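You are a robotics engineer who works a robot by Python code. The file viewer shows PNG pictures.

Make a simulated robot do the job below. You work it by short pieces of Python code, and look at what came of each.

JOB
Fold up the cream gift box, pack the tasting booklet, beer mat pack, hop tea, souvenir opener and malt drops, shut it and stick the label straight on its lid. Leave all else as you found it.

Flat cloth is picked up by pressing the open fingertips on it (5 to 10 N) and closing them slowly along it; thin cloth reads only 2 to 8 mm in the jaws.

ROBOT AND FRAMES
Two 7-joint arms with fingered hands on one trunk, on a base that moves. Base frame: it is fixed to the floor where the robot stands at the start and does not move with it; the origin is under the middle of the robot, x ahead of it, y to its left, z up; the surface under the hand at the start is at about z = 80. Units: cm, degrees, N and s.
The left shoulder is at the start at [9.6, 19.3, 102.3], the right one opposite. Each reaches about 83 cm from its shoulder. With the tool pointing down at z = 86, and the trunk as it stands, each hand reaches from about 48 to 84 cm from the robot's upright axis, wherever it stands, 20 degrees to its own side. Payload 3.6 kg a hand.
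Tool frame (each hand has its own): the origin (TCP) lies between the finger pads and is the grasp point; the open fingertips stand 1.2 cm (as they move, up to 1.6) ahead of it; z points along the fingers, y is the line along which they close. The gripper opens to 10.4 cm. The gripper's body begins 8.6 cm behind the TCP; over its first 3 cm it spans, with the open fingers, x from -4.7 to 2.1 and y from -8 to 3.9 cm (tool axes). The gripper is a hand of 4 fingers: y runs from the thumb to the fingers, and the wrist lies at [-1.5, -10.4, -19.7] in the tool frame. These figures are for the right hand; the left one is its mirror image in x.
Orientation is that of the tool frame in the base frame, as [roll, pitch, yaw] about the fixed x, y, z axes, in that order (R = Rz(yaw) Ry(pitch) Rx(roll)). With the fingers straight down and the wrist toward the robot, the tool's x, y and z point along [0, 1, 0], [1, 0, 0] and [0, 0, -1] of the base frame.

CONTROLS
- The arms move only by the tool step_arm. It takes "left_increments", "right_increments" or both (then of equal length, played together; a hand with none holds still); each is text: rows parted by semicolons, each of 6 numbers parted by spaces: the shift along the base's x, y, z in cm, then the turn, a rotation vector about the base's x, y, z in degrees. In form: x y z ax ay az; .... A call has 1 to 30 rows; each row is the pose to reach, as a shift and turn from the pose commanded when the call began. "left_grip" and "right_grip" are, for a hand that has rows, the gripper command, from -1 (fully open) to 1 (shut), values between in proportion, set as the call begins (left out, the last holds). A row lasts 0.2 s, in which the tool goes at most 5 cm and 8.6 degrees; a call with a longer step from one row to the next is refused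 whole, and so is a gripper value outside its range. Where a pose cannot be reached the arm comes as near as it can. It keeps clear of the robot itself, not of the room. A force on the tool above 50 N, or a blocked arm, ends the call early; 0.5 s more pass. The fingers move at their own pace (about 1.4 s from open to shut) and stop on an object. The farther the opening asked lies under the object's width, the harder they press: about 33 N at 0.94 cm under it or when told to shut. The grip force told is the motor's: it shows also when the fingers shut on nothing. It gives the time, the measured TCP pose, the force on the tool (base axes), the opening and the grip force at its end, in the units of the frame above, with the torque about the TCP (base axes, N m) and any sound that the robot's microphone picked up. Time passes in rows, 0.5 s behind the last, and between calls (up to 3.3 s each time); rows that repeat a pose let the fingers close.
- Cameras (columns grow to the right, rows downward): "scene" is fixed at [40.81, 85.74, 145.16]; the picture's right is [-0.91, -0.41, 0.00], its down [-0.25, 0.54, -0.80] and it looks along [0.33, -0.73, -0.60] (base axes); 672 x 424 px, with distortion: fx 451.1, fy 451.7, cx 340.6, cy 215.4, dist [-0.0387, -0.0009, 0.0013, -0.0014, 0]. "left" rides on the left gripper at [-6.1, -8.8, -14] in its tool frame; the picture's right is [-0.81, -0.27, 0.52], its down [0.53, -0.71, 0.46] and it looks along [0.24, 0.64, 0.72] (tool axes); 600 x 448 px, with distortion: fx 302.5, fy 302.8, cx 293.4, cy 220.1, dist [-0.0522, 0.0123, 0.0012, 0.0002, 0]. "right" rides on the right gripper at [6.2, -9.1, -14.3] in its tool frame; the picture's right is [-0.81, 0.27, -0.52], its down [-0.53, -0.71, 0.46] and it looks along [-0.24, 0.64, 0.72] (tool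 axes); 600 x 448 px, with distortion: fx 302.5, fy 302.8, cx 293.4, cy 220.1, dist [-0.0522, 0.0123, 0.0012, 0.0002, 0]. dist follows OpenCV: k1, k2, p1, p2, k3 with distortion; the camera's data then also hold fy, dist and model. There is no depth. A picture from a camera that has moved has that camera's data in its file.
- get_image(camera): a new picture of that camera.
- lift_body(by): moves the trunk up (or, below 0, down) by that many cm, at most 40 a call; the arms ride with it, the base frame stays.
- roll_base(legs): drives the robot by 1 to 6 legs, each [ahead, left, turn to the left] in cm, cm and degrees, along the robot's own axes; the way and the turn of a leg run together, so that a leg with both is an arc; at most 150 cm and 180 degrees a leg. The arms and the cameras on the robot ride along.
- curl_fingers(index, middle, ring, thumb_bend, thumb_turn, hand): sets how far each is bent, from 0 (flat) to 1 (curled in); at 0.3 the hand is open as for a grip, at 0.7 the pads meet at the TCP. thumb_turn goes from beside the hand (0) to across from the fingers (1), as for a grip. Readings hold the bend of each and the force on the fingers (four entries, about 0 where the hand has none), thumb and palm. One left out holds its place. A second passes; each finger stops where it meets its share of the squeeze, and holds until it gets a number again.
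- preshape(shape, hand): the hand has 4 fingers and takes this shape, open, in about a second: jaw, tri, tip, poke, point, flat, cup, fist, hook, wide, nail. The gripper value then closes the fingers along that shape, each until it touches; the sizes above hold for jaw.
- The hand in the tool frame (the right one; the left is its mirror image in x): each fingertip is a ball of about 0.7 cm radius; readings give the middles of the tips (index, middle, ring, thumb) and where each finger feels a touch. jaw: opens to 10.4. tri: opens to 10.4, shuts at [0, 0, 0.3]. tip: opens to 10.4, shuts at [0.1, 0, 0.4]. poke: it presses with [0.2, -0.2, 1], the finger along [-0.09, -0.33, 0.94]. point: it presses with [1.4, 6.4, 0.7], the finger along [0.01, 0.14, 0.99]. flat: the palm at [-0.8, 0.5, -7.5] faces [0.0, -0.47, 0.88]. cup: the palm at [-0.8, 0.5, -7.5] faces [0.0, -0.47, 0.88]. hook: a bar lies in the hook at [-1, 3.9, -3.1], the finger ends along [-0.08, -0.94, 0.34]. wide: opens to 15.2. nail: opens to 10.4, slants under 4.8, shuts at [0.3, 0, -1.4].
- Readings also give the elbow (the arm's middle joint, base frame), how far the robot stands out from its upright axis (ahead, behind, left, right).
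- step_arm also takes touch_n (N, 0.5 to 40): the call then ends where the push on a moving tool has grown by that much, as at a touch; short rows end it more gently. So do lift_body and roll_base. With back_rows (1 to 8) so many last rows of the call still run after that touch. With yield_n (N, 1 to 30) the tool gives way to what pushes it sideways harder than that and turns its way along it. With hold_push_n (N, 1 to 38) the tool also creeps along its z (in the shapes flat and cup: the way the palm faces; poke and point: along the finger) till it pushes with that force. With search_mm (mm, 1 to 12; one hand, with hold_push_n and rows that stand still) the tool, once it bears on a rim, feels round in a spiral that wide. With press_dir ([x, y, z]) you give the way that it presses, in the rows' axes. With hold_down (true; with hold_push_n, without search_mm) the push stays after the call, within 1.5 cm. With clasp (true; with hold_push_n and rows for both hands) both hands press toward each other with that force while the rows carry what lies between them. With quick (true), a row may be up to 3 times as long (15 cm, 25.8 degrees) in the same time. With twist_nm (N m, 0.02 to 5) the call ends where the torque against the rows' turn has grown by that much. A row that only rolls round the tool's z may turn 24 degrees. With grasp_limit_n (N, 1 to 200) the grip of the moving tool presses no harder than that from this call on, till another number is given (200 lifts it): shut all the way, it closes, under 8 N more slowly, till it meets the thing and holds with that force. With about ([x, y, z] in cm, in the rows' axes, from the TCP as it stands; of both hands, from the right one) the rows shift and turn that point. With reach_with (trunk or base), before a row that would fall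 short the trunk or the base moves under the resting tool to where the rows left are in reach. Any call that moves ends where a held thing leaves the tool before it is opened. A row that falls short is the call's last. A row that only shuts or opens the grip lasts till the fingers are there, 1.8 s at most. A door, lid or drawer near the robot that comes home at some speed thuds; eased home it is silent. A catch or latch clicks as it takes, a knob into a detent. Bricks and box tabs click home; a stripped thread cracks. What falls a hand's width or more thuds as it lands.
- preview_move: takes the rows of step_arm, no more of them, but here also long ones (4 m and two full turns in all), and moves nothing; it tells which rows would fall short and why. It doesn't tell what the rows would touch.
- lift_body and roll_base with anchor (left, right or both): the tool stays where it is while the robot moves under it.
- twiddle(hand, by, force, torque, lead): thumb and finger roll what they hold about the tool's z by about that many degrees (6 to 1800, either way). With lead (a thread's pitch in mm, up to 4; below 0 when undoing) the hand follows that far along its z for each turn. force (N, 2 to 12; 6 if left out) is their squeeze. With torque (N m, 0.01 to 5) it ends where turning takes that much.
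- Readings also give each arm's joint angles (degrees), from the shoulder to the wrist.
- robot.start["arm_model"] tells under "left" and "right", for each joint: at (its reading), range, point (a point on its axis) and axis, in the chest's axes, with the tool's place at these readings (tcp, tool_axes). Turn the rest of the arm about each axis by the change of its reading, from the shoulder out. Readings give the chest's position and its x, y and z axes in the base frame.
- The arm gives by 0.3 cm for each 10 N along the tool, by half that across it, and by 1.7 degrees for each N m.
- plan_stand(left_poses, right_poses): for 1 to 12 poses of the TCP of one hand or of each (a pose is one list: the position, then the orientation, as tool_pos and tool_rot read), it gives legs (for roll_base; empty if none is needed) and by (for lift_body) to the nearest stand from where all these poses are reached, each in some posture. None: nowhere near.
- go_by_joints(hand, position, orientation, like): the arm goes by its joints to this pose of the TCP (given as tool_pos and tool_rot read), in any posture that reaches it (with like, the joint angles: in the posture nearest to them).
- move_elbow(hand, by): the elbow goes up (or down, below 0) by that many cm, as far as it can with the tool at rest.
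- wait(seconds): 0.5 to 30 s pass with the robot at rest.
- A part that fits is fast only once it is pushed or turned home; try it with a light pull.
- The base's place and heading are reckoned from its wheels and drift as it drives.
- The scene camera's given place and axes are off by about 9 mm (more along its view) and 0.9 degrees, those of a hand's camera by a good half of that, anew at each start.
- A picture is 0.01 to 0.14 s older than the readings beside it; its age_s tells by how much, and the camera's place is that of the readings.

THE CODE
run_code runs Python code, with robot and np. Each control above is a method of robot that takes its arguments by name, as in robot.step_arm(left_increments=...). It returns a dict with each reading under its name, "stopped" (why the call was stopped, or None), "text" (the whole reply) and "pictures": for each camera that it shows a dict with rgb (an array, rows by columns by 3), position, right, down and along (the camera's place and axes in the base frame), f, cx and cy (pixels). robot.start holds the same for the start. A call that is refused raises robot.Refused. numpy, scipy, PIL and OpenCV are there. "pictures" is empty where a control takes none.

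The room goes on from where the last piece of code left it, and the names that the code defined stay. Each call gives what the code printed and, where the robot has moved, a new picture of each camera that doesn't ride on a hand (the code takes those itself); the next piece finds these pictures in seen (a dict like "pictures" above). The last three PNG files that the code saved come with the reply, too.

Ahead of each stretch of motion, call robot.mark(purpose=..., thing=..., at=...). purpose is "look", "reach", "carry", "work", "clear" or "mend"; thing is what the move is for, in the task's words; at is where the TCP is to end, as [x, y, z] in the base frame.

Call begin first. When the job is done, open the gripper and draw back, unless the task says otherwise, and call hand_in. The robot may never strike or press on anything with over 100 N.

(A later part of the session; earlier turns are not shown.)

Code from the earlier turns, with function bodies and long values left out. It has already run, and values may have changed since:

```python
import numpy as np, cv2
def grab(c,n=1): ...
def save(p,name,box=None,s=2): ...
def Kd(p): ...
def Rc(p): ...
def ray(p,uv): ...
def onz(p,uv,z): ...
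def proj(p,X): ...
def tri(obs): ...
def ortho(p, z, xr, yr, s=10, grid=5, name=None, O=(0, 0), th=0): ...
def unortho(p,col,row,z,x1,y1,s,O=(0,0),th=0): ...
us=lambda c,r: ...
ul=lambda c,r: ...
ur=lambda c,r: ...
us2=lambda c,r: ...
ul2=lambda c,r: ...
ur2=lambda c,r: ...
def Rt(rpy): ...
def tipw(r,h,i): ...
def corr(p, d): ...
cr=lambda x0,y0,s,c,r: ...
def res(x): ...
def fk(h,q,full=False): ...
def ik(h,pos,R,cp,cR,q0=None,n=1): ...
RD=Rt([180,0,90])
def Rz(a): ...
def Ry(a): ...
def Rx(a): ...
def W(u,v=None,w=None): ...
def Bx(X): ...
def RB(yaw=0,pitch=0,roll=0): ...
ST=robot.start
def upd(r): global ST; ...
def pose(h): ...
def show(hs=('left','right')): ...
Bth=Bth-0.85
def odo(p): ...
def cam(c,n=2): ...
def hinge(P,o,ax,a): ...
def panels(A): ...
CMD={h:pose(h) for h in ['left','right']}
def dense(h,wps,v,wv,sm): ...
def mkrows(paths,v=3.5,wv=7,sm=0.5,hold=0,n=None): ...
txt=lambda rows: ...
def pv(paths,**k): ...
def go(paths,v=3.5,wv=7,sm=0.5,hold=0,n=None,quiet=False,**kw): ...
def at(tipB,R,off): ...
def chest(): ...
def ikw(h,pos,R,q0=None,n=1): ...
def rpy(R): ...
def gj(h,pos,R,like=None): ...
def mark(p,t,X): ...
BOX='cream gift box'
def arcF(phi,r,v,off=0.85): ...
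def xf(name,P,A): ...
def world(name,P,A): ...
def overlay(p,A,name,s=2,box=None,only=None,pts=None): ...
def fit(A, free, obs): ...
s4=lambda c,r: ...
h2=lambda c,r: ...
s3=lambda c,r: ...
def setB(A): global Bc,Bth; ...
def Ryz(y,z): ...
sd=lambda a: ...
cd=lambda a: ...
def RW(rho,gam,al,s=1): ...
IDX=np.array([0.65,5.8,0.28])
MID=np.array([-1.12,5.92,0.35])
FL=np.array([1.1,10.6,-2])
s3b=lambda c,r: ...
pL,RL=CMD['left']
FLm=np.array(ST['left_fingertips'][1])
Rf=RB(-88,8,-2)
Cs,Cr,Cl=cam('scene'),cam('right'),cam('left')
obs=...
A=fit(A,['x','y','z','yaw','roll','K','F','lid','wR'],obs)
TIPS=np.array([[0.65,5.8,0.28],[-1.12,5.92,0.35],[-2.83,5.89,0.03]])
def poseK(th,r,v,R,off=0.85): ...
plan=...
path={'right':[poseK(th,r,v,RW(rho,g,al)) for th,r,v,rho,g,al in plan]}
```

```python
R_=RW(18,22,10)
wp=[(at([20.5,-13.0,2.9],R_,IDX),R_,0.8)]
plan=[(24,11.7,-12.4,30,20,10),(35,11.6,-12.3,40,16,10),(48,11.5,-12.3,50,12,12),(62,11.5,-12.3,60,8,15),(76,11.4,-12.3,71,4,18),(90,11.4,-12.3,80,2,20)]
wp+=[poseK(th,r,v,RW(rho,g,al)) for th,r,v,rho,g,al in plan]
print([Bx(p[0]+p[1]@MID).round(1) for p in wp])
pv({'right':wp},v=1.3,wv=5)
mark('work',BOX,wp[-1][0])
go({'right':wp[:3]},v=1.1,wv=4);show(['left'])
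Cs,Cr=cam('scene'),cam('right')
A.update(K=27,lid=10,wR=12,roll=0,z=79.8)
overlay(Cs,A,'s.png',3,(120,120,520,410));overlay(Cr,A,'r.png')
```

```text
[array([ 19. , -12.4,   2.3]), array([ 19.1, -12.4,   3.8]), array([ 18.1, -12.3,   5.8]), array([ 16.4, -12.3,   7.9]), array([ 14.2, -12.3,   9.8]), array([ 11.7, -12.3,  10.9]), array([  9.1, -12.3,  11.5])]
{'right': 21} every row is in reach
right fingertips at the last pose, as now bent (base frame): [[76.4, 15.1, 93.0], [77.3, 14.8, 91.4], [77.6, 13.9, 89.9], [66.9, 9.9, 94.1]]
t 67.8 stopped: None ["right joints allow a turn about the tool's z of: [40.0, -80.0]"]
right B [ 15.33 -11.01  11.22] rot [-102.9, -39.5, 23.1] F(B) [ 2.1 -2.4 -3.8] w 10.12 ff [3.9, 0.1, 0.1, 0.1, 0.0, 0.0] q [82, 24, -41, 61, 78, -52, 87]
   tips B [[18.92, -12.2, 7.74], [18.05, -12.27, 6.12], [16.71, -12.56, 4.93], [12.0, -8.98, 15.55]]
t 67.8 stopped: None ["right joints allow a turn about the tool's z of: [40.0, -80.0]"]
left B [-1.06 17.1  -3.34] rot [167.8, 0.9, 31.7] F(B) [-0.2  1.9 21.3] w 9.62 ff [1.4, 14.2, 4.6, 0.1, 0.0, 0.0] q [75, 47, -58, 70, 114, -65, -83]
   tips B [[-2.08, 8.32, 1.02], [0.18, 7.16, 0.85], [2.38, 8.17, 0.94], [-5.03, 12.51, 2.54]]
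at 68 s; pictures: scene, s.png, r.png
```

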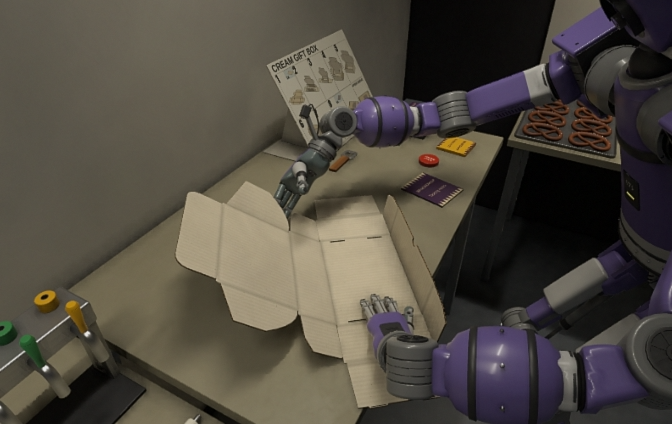

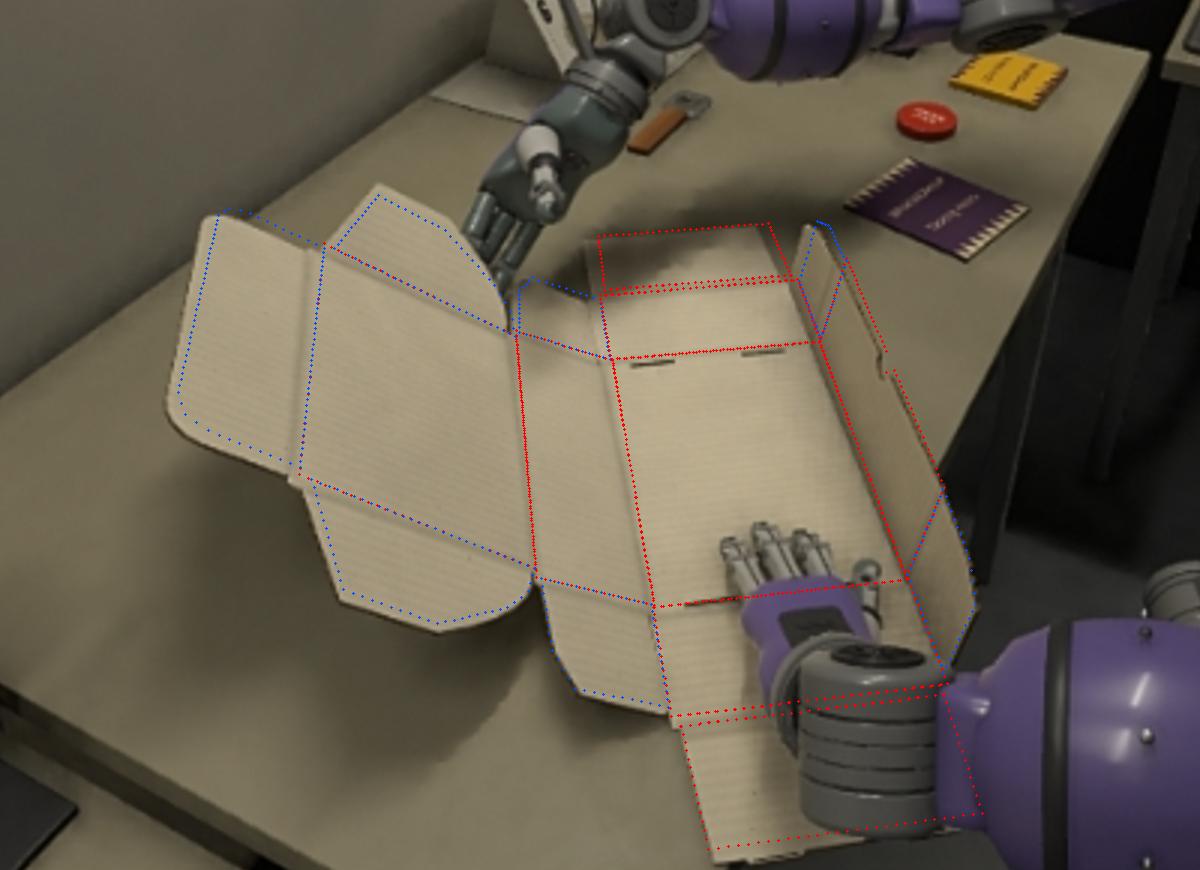

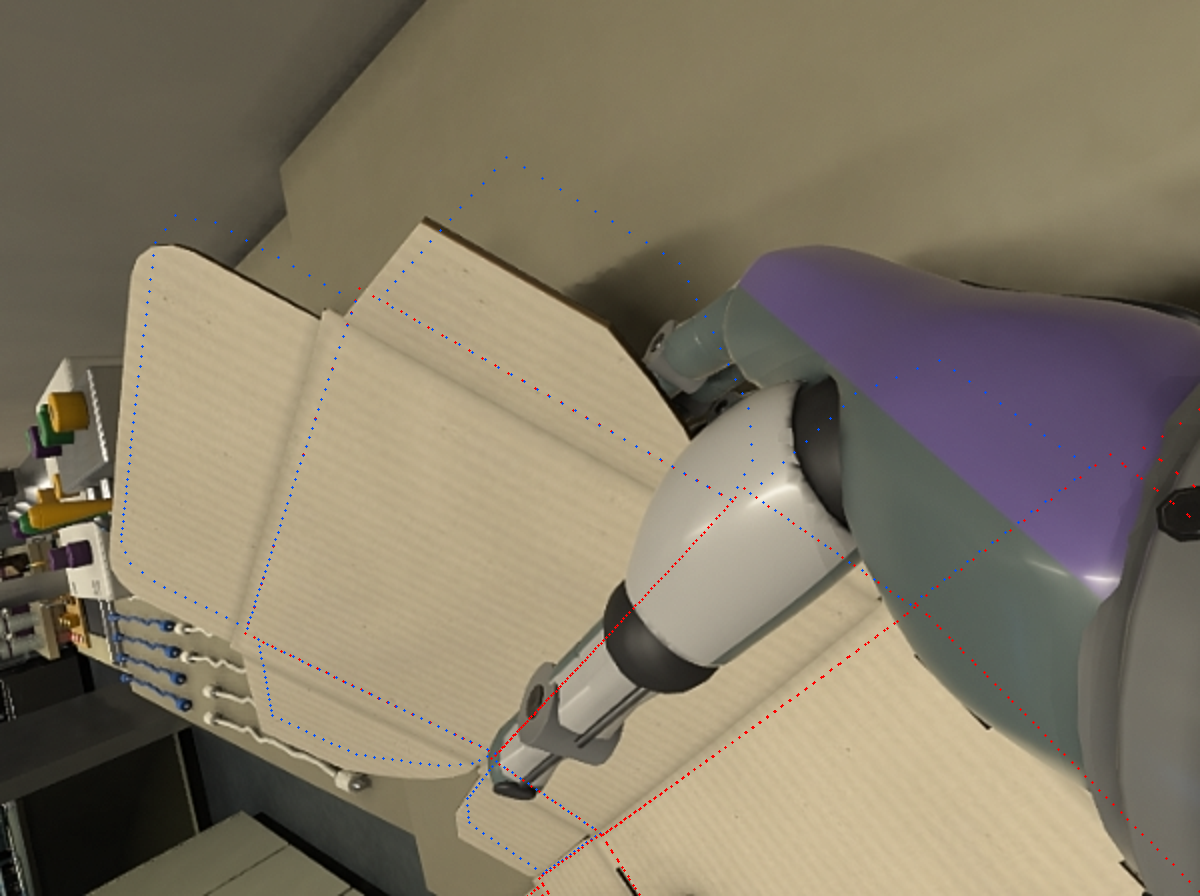

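```python
obs=[(Cs,'base',(4.2,-11.48),s3b(653,363)),(Cs,'base',(-4.2,-11.48),s3b(763,352)),(Cs,'bL',(7.35,28.35),s3b(713,861)),(Cs,'eKL',(14,19.33),s3b(579,693)),(Cs,'wL',(28.2,17.95),s3b(340,601)),(Cs,'wL',(22.6,17.95),s3b(440,631)),(Cs,'lid',(31.25,11.1),s3b(289,480)),(Cs,'lid',(15.8,11.1),s3b(536,574)),(Cs,'wR',(28.2,-17.95),s3b(378,184)),(Cs,'eFR',(-14.1,-19.33),s3b(808,224)),(Cs,'F',(-15.8,-1),s3b(878,356)),(Cs,'bR',(7.35,-28.35),s3b(585,241)),(Cs,'lid',(15.8,-11.1),s3b(508,334)),
(Cr,'wR',(28.2,-17.95),h2(424,221)),(Cr,'wR',(22.6,-17.95),h2(607,329)),(Cr,'lid',(31.25,-11.1),h2(324,310)),(Cr,'base',(8,11.95),h2(589,836))]
A=fit(A,['x','y','z','yaw','roll','K','F','lid','wR'],obs);setB(A);show(['right'])
plan=[(48,11.2,-12.3,50,12,12),(62,11.2,-12.2,60,8,15),(76,11.2,-12.1,71,4,18),(90,11.2,-12.0,80,2,20)]
wp=[poseK(th,r,v,RW(rho,g,al)) for th,r,v,rho,g,al in plan]
print([Bx(p[0]+p[1]@MID).round(1) for p in wp])
```

```text
{'x': 63.36, 'y': 21.44, 'z': 79.99, 'yaw': 32.28, 'roll': 0.03, 'K': 31.57, 'F': 80.08, 'lid': 5.18, 'wR': 30.42} res [ 0.2  0.7  0.3  0.7 -0.3  0.6 -0.3  1.1  0.8 -0.6 -0.4  0.3  1.8  0.9
  0.  -0.2  1.2 -0.5 -0.6  0.   0.4 -0.3  0.2  0.2  0.6  1.5 -2.4 -0.4
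  0.3 -0.4  0.4 -0.4 -0.3  0.8]
t 67.8 stopped: None ["right joints allow a turn about the tool's z of: [40.0, -80.0]"]
right B [ 14.51 -12.06  11.22] rot [-102.9, -39.5, 23.1] F(B) [ 2.  -2.4 -3.8] w 10.12 ff [3.9, 0.1, 0.1, 0.1, 0.0, 0.0] q [82, 24, -41, 61, 78, -52, 87]
   tips B [[18.07, -13.33, 7.74], [17.2, -13.38, 6.12], [15.85, -13.63, 4.93], [11.23, -9.96, 15.55]]
[array([ 16.2, -12.3,   7.7]), array([ 14.1, -12.2,   9.5]), array([ 11.7, -12.1,  10.7]), array([  9.1, -12. ,  11.3])]
at 68 s; pictures: none, as the robot has not moved
```

```python
plan=[(47,11.1,-13.2,49,13,12),(60,11.1,-13.1,60,10,14),(74,11.1,-13.1,72,7,16),(88,11.1,-13.0,83,5,18),(102,11.2,-13.0,90,4,20),(114,11.3,-13.0,92,3,22)]
wp=[poseK(th,r,v,RW(rho,g,al)) for th,r,v,rho,g,al in plan]
mark('work',BOX,wp[-1][0])
pv({'right':wp},v=1.3,wv=4)
go({'right':wp},v=1.3,wv=4,hold=2);show(['left'])
Cs,Cr,Cl=cam('scene'),cam('right'),cam('left')
A.update(K=108,lid=10,wR=25,roll=0)
overlay(Cs,A,'s.png',3,(120,120,520,410));overlay(Cr,A,'r.png');overlay(Cl,A,'l.png')
```

```text
{'right': 18} every row is in reach
right fingertips at the last pose, as now bent (base frame): [[73.0, 13.2, 92.4], [74.2, 13.0, 90.9], [74.8, 12.2, 89.4], [63.8, 7.3, 91.4]]
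t 72.3 stopped: None ["right joints allow a turn about the tool's z of: [160.0, -100.0]"]
right B [ -1.34 -12.76  12.03] rot [172.6, -68.0, 127.1] F(B) [ 1.2 -0.6  0.6] w 10.09 ff [1.5, 0.1, 0.0, 0.1, 0.1, 0.0] q [54, 42, -29, 97, 98, -38, 22]
   tips B [[3.68, -12.28, 12.5], [4.52, -12.95, 11.2], [4.75, -14.01, 9.74], [-7.13, -12.31, 11.65]]
t 72.3 stopped: None ["right joints allow a turn about the tool's z of: [160.0, -100.0]"]
left B [-1.27 16.39 -3.31] rot [167.7, 1.1, 31.7] F(B) [ 0.7  1.7 21.2] w 0.02 ff [0.0, 18.2, 2.4, 0.0, 0.1, 0.1] q [75, 47, -58, 70, 114, -65, -83]
   tips B [[-2.39, 7.5, 1.17], [-0.23, 6.43, 0.9], [2.06, 7.4, 1.04], [-5.31, 11.9, 2.59]]
at 72 s; pictures: scene, s.png, r.png, l.png
```

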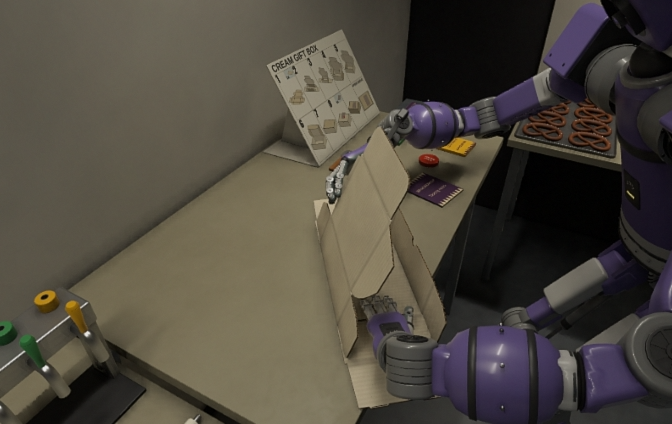

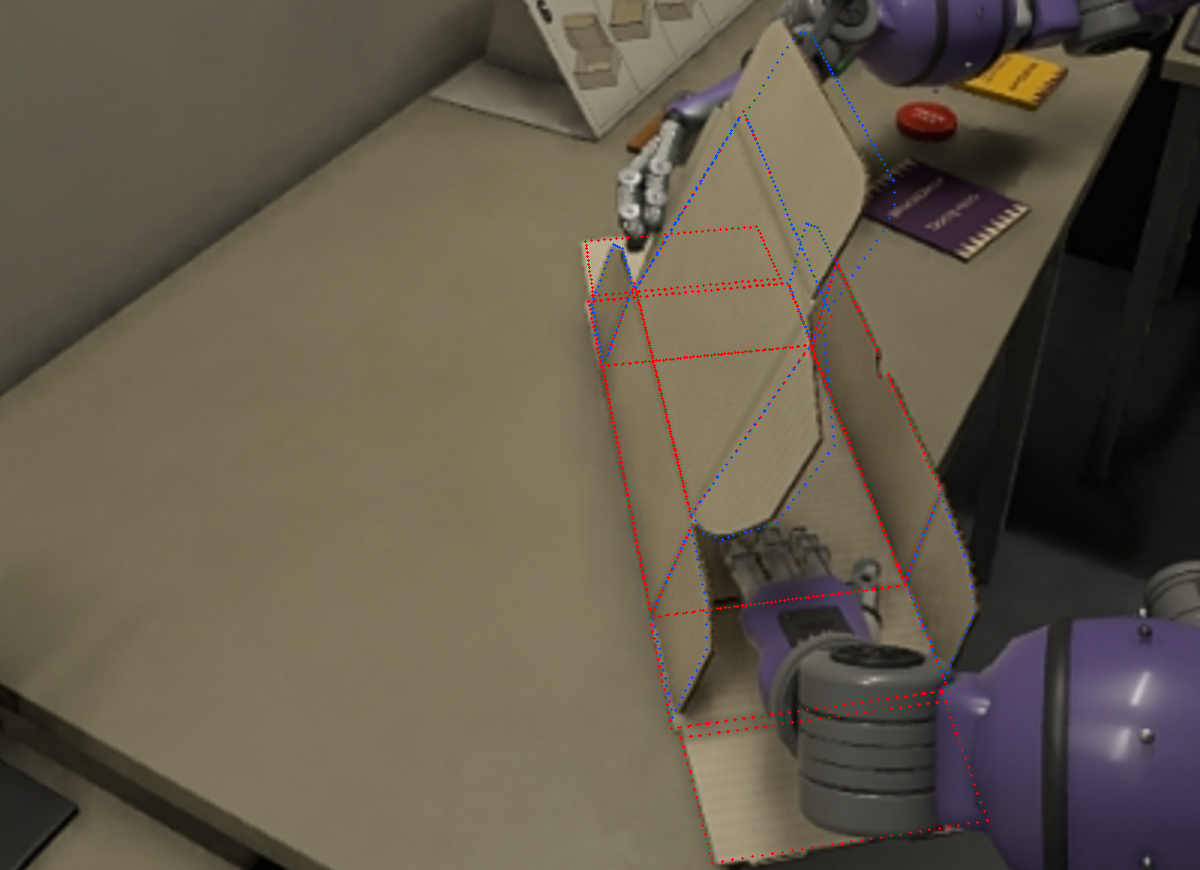

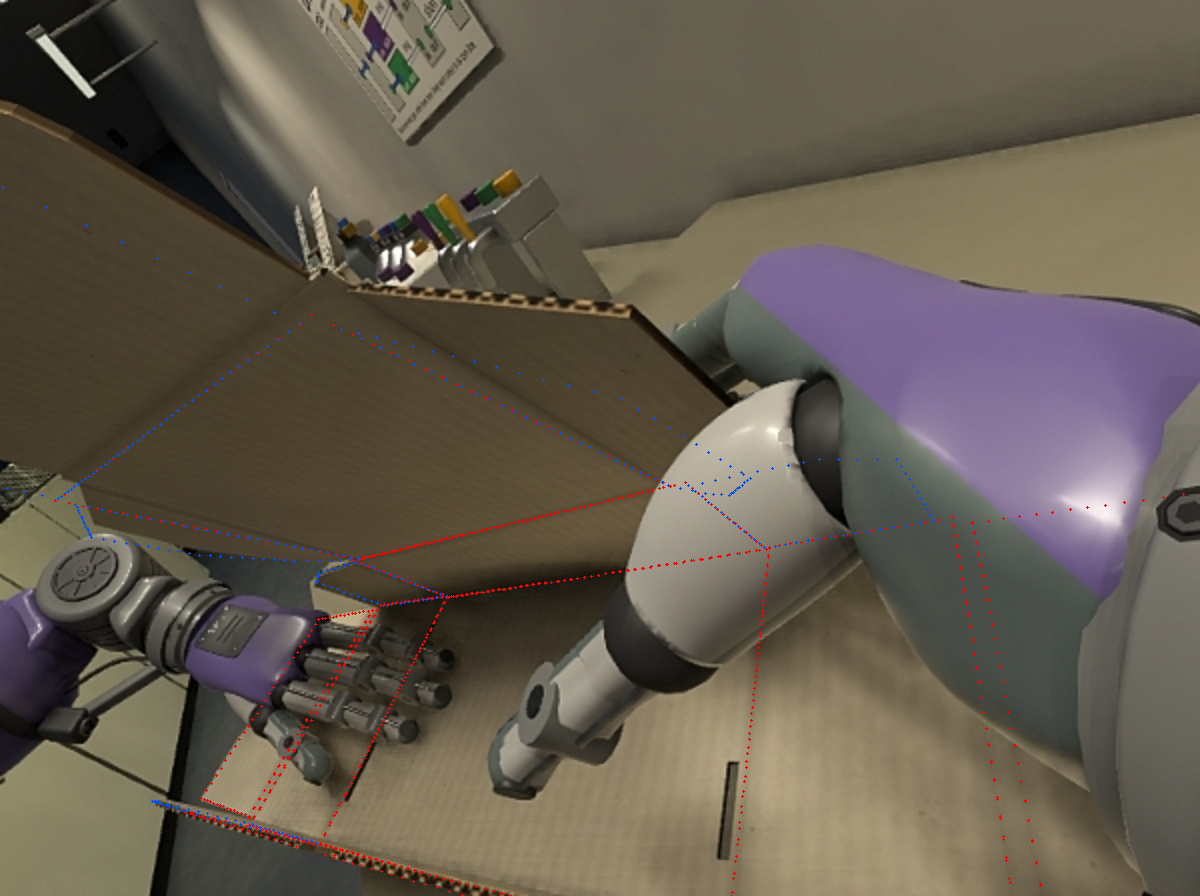

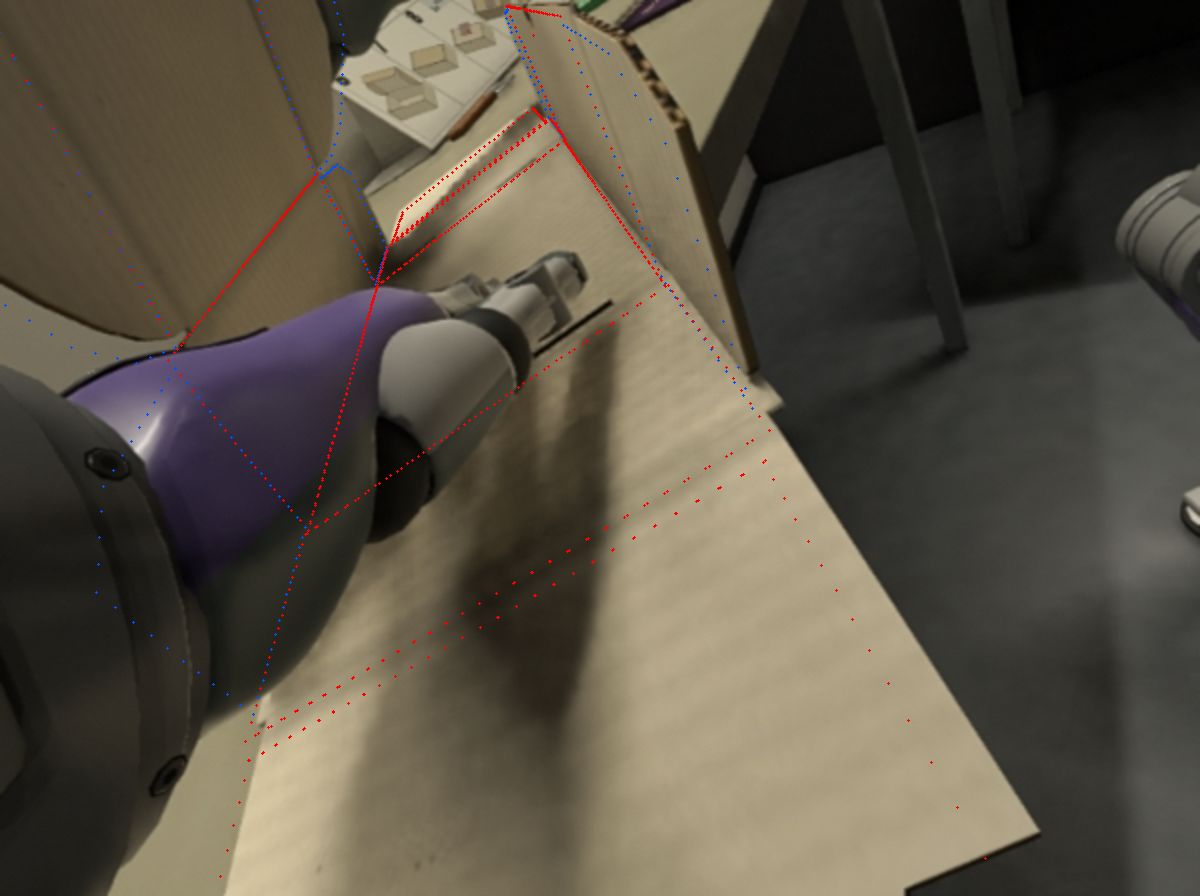

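```python
plan=[(123,11.3,-13.0,90,6,24),(132,11.3,-12.9,88,9,27),(140,11.3,-12.8,86,12,29)]
wp=[poseK(th,r,v,RW(rho,g,al)) for th,r,v,rho,g,al in plan]
mark('work',BOX,wp[-1][0])
go({'right':wp},v=1.0,wv=4,hold=3);show(['left'])
Cs,Cr=cam('scene'),cam('right')
A.update(K=134,lid=6,wR=25,roll=0)
overlay(Cs,A,'s.png',3,(220,120,520,410));overlay(Cr,A,'r.png')
```

```text
t 74.7 stopped: None ["right joints allow a turn about the tool's z of: [140.0, -10.0]"]
right B [ -5.19 -11.35   9.95] rot [174.9, -60.8, 115.7] F(B) [ 2.6 -1.4  0. ] w 10.34 ff [0.1, 0.0, 3.1, 0.0, 0.0, 0.1] q [44, 48, -30, 115, 60, -30, 59]
   tips B [[0.62, -11.85, 10.59], [0.53, -12.59, 9.09], [0.55, -13.85, 7.78], [-10.85, -10.02, 9.57]]
t 74.7 stopped: None ["right joints allow a turn about the tool's z of: [140.0, -10.0]"]
left B [-1.28 16.41 -3.35] rot [167.7, 1.1, 31.7] F(B) [-0.1  1.6 19.7] w 0.02 ff [0.2, 18.7, 1.0, 0.0, 0.0, 0.5] q [75, 47, -58, 70, 114, -65, -83]
   tips B [[-2.41, 7.52, 1.13], [-0.15, 6.4, 0.86], [1.99, 7.34, 1.09], [-5.32, 11.92, 2.55]]
at 75 s; pictures: scene, s.png, r.png
```

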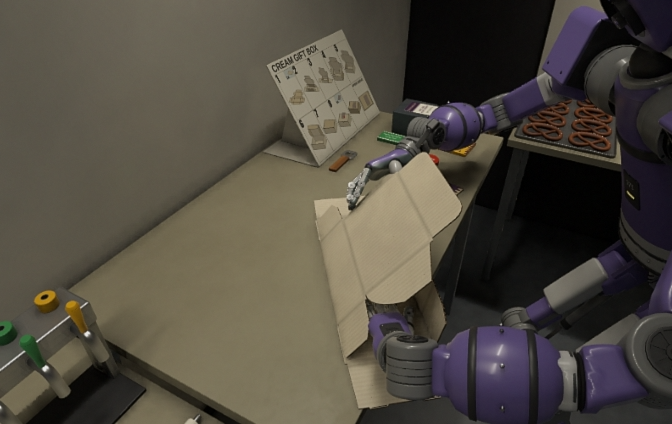

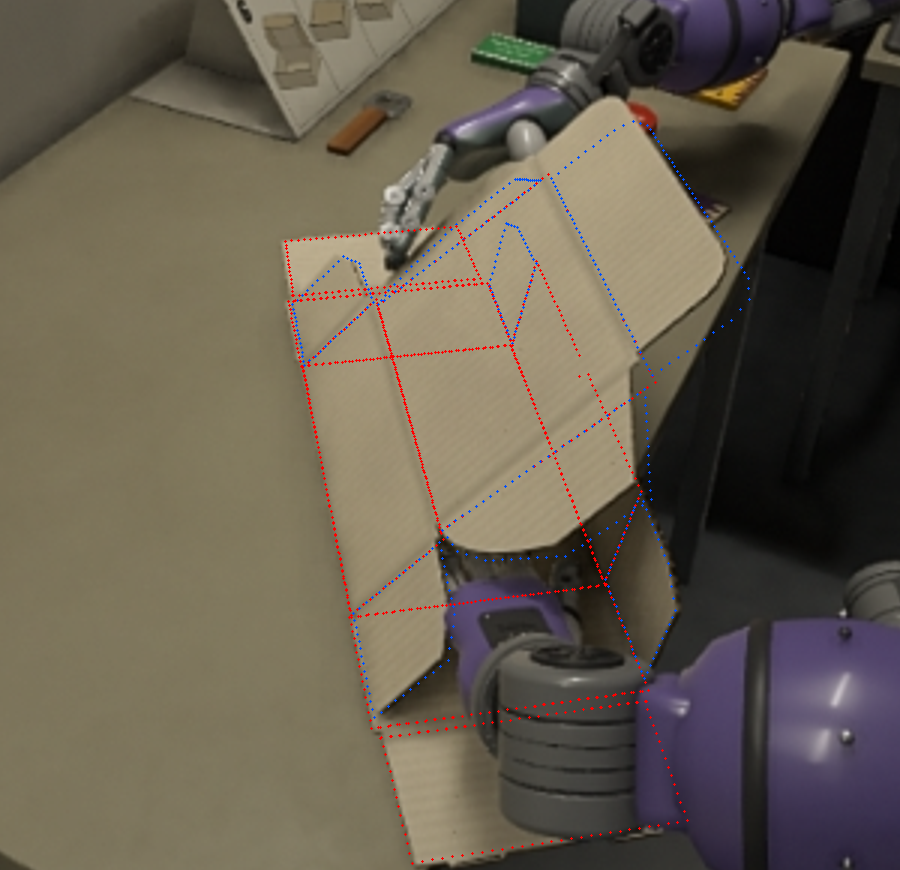

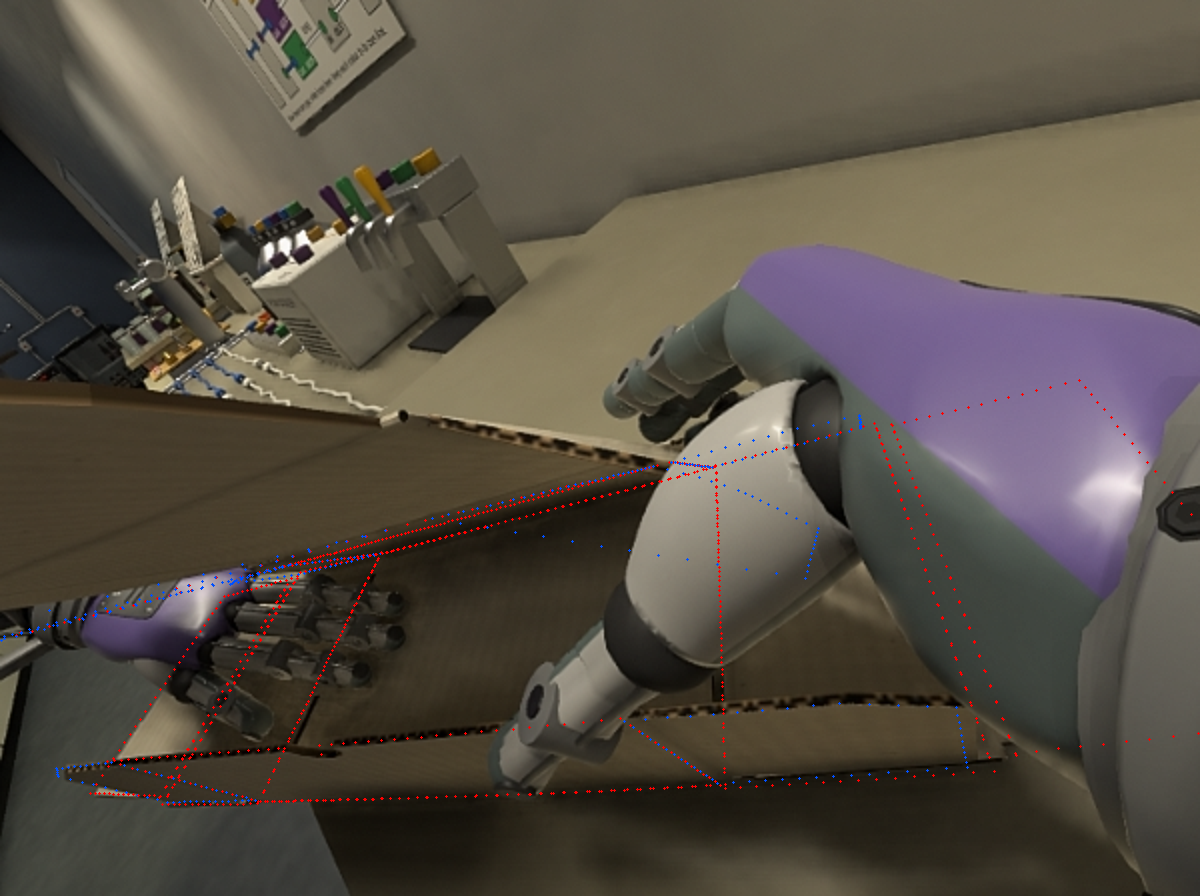

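```python
plan=[(122,11.3,-13.0,88,8,26),(104,11.3,-13.2,86,8,24),(88,11.3,-13.6,84,8,24),(78,11.3,-16,84,10,26)]
wp=[poseK(th,r,v,RW(rho,g,al)) for th,r,v,rho,g,al in plan]
R_=RW(92,14,34);wp.append((at([11.5,-23,9.5],R_,MID),R_))
mark('clear',BOX,wp[-1][0])
go({'right':wp},v=1.8,wv=5,hold=1)
Cs,Cr,Cl=cam('scene'),cam('right'),cam('left')
A.update(K=90,lid=0,wR=10,roll=0)
overlay(Cs,A,'s.png',3,(220,100,520,410));overlay(Cr,A,'r.png')
```

```text
t 78.4 stopped: None ["right joints allow a turn about the tool's z of: [130.0, -60.0]"]
right B [  5.64 -21.7    9.86] rot [165.8, -55.1, 125.4] F(B) [-0.   0.7  0.8] w 10.34 ff [0.0, 0.0, 0.0, 0.0, 0.0, 0.0] q [62, 42, -29, 80, 94, -39, 12]
   tips B [[11.38, -21.91, 11.01], [11.44, -22.8, 9.59], [11.66, -24.15, 8.42], [-0.01, -20.63, 8.9]]
at 78 s; pictures: scene, s.png, r.png
```

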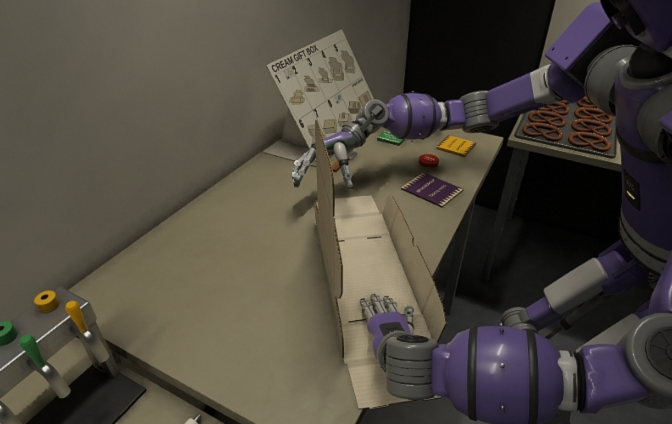

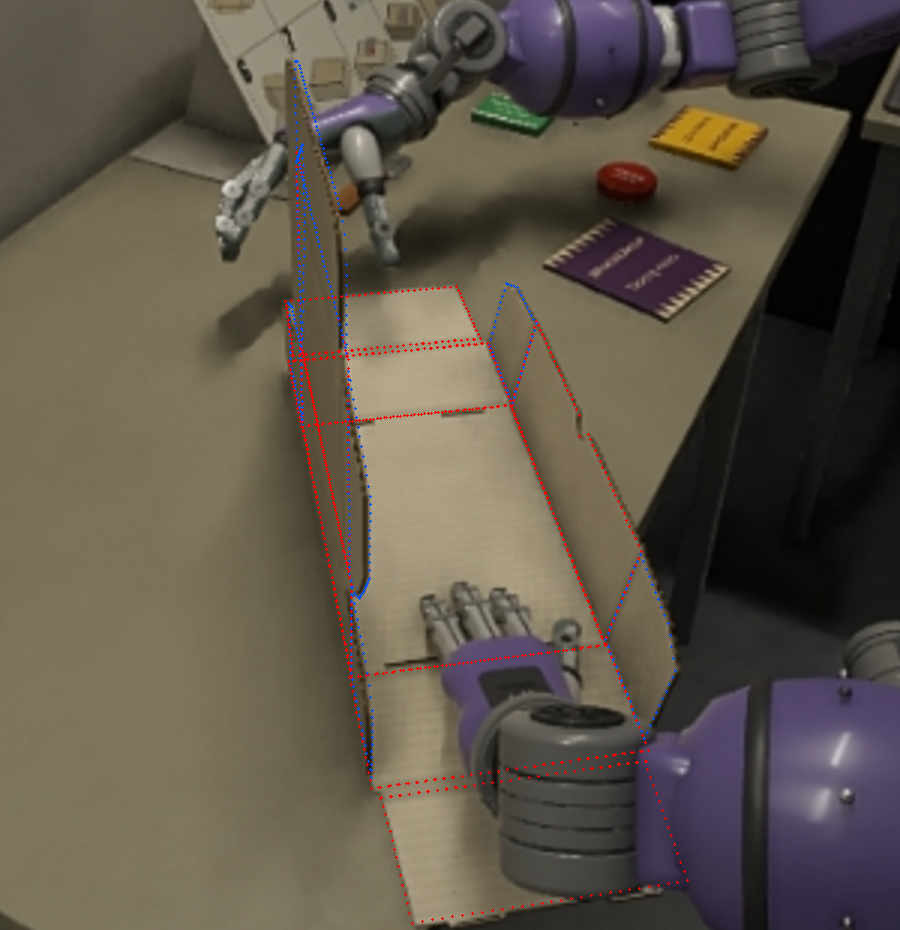

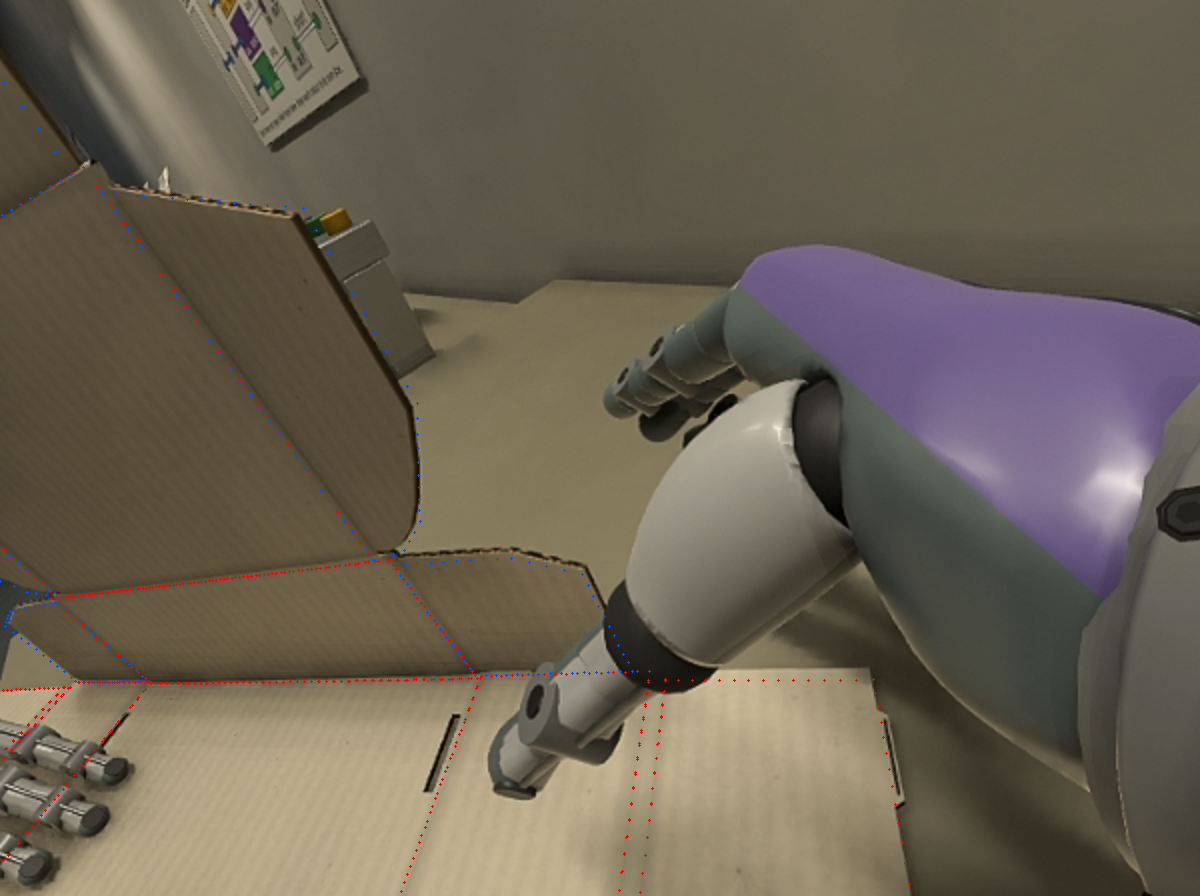

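```python
def RBr(yaw,pitch,lean): return Rz(Bth)@Ry(-lean)@Rz(yaw)@Ry(-pitch)@RD
Rh=RBr(88,0,10)
path={'right':[(W(2.5,-19,10),RBr(60,20,25)),(W(1.5,-10,7),Rh),(W(1.5,-6.5,3.2),Rh),(W(1.5,-6.5,1.9),Rh,0.8)]}
mark('reach',BOX,W(1.5,-6.5,1.5))
pv(path,v=2.5)
go(path,v=2.5,right_grip=1,quiet=True)
go({'right':[CMD['right']]},hold=4,hold_push_n=20,hold_down=True,press_dir=[0,0,-1]);show(['left'])
Cs,Cr,Cl=cam('scene'),cam('right'),cam('left')
A['K']=89
overlay(Cs,A,'s.png',3,(220,100,520,410));overlay(Cr,A,'r.png')
```

```text
{'right': 24} every row is in reach
right fingertips at the last pose, as now bent (base frame): [[64.6, 21.5, 81.4], [66.0, 22.5, 81.6], [67.4, 23.4, 82.2], [71.0, 11.7, 81.5]]
t 84.9 stopped: stopped in row 5 (right hand): the held thing left the tool; the commanded pose is now the measured one ["right joints allow a turn about the tool's z of: [180.0, -110.0]", 'stops so far: 1, the hardest at 56 N', 'stopped in row 5 (right hand): the held thing left the tool; the commanded pose is now the measured one']
right B [ 2.15 -7.43  7.11] rot [178.8, 11.4, -150.5] F(B) [3.1 1.1 5. ] w 2.07 ff [6.8, 0.1, 0.0, 0.0, 0.0, 0.0] q [86, 24, -50, 78, 80, -74, -60]
   tips B [[1.99, -4.28, 6.42], [3.02, -8.36, 7.62], [5.0, -5.3, 7.7], [1.46, -5.09, 8.34]]
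t 84.9 stopped: stopped in row 5 (right hand): the held thing left the tool; the commanded pose is now the measured one ["right joints allow a turn about the tool's z of: [180.0, -110.0]", 'stops so far: 1, the hardest at 56 N', 'stopped in row 5 (right hand): the held thing left the tool; the commanded pose is now the measured one']
left B [-1.13 16.5  -3.02] rot [164.9, 0.1, 32.6] F(B) [0.7 0.7 1.6] w 0.02 ff [0.0, 3.3, 1.4, 0.0, 0.1, 0.0] q [73, 47, -55, 70, 117, -65, -85]
   tips B [[-2.2, 7.81, 1.87], [-0.17, 7.15, 0.95], [2.33, 7.59, 2.01], [-5.21, 12.23, 3.02]]
at 85 s; hardest force stop 56 N; pictures: scene, s.png, r.png
```

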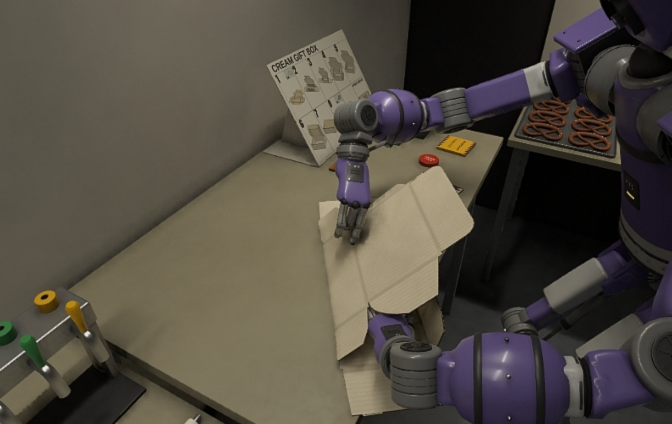

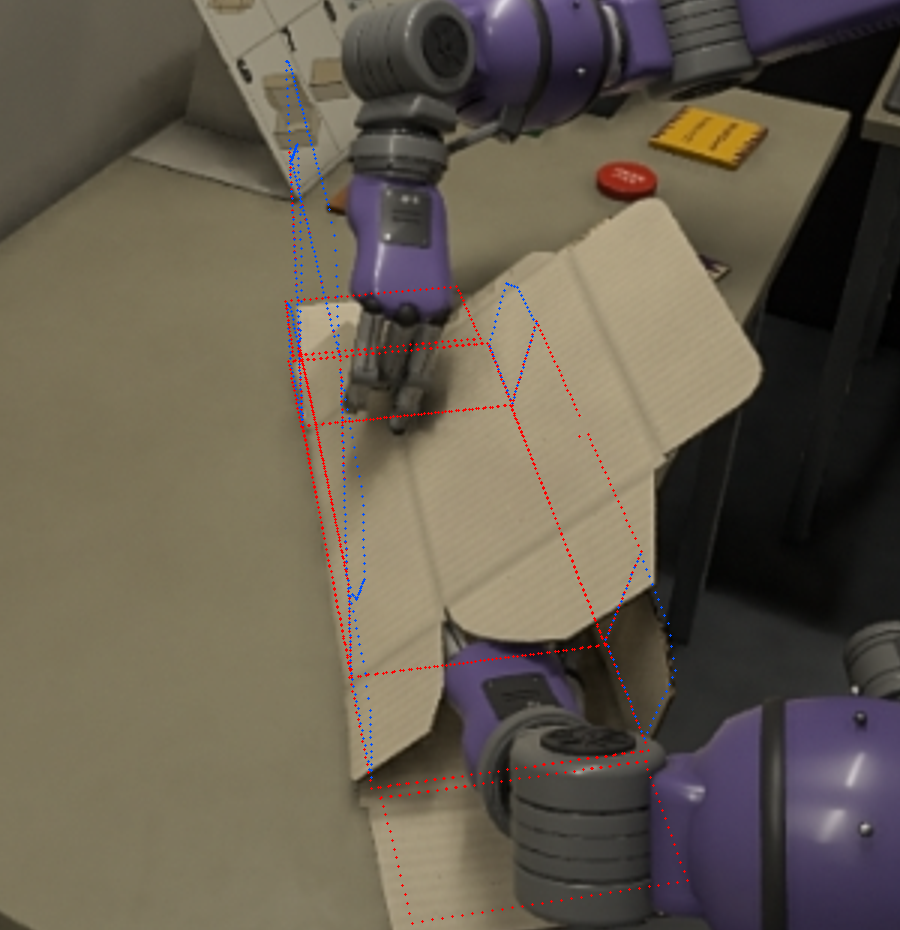

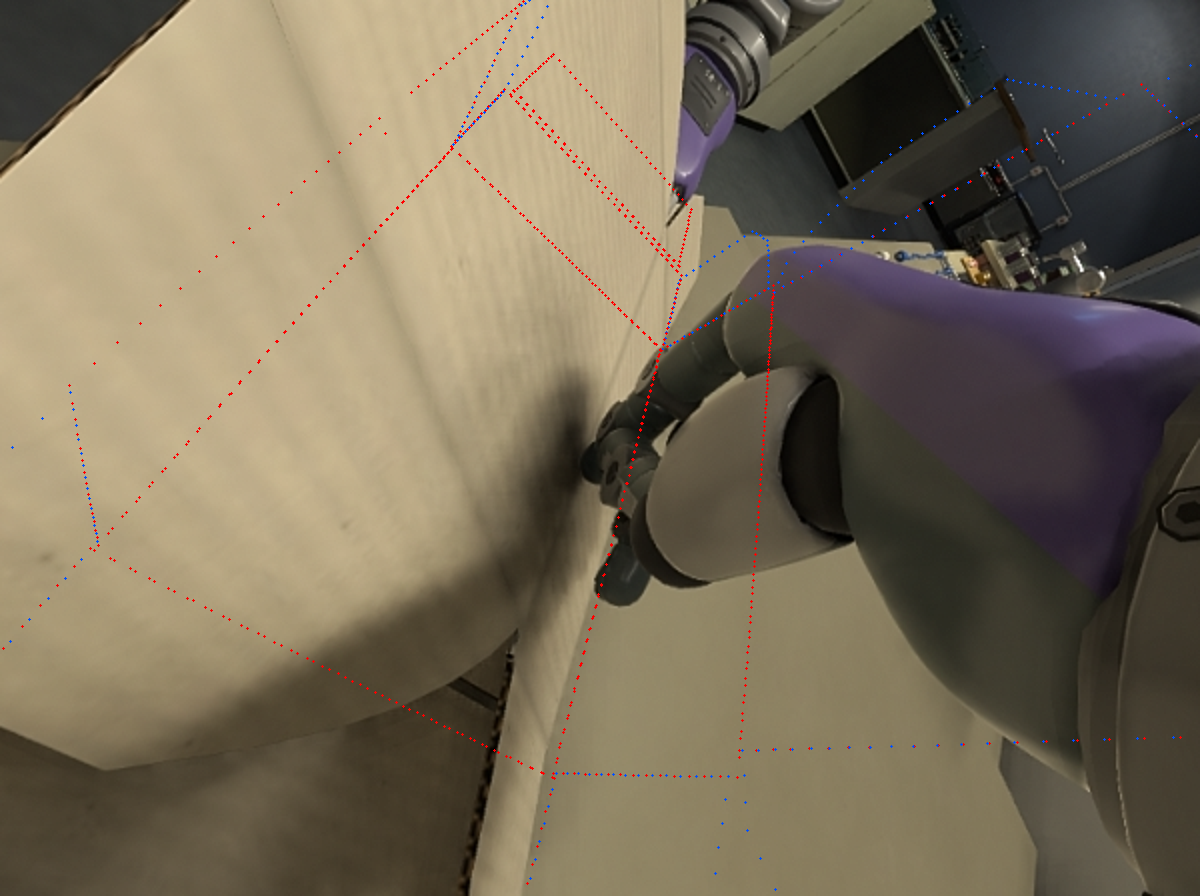

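```python
print(ST['text'][-700:]);print(ST['right_bend'],ST['left_bend'])
CMD['right']=pose('right');CMD['left']=pose('left')
_go=go
def go(paths,*a,**k):
    r=_go(paths,*a,**k)
    if r['stopped'] and not k.get('touch_n'): raise RuntimeError('stopped: '+r['stopped'])
    return r
Re=RB(72,42)
path={'right':[(W(3.6,-8.5,9.2),RBr(86,14,6)),(W(6.5,-11,11),RBr(82,28,2)),(W(10,-13,11.5),RB(78,36)),(W(13,-16,10),Re),(W(13,-21.5,8),Re)]}
pv(path,v=1.5,wv=5)
mark('mend',BOX,path['right'][-1][0])
go(path,v=1.5,wv=5,right_grip=0.7,hold=2);show(['left']);print(ST['right_bend'],ST['left_bend'])
Cs,Cr,Cl=cam('scene'),cam('right'),cam('left')
overlay(Cs,A,'s.png',3,(220,100,520,424));overlay(Cr,A,'r.png');overlay(Cl,A,'l.png')
```

```text
gertips: [[0.44, 3.13, 0.68], [-1.0, -0.88, -0.34], [-2.81, 2.27, 0.01], [0.54, 2.33, -1.32]]
right_touch: [[0.61, 3.48, 1.34], -, -, -]
right_joint angles: [85.5, 23.8, -49.7, 77.5, 79.9, -74.5, -60.3]
right_elbow: [57.82, -18.62, 101.09]
right joints allow a turn about the tool's z of: [180.0, -110.0]
trunk travel left (down, up): [-38.9, 14.7]
robot x, y, heading: [15.19, -5.79, 25.8]
stands out: [62.4, 26.2, 48.4, 37.7]
chest position: [19.97, -3.43, 116.5]
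chest axes: [[0.7885, 0.3769, -0.4861], [-0.4314, 0.9022, -0.0002], [0.4385, 0.2098, 0.8739]]
stops so far: 1, the hardest at 56 N
stopped in row 5 (right hand): the held thing left the tool; the commanded pose is now the measured one
[0.49, 0.75, 0.59, 0.89, 1.0] [0.0, 0.04, 0.0, 0.32, 0.0]
{'right': 17} right hand would fall short: row 9, 10, 11, 12, 13, 14, 15, 16, 17 (row 9: the arm is stretched; short by 1.0 cm and 2.0 degrees; the last pose is in reach with the trunk moved by -20.0 cm; with reach_with the robot looks for a place from which the rows are in reach)
right fingertips at the last pose, as now bent (base frame): [[84.7, 12.8, 89.2], [87.0, 9.6, 87.3], [88.1, 12.4, 89.1], [85.1, 10.9, 90.1]]
right off by 10.46 11.1
t 87.2 stopped: None ['right hand out of reach, approached as far as the arm can: row 9 (row 9: the arm is stretched; short by 0.9 cm and 2.0 degrees)', "right joints allow a turn about the tool's z of: [0.0, 0.0]", 'stops so far: 1, the hardest at 56 N']
right B [  8.78 -12.45  11.12] rot [146.4, 0.9, -158.5] F(B) [-0.2  0.2 -0.2] w 1.71 ff [0.0, 0.0, 0.1, 0.0, 0.0, 0.1] q [101, 10, -30, 12, 103, -87, -98]
   tips B [[8.48, -10.97, 11.66], [10.12, -11.24, 11.61], [11.73, -11.67, 12.05], [8.58, -13.56, 9.95]]
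t 87.2 stopped: None ['right hand out of reach, approached as far as the arm can: row 9 (row 9: the arm is stretched; short by 0.9 cm and 2.0 degrees)', "right joints allow a turn about the tool's z of: [0.0, 0.0]", 'stops so far: 1, the hardest at 56 N']
left B [-1.34 16.57 -3.02] rot [165.7, 0.3, 32.4] F(B) [-0.7 -0.4  0.1] w 0.02 ff [0.0, 0.1, 0.0, 0.1, 0.1, 0.0] q [74, 47, -56, 70, 116, -65, -84]
   tips B [[-2.41, 7.82, 1.75], [-0.18, 6.75, 1.38], [2.01, 7.75, 1.75], [-5.41, 12.23, 2.98]]
[0.64, 0.64, 0.63, 0.63, 1.0] [0.0, 0.0, 0.0, 0.32, 0.0]
at 87 s; pictures: scene, s.png, r.png, l.png
```

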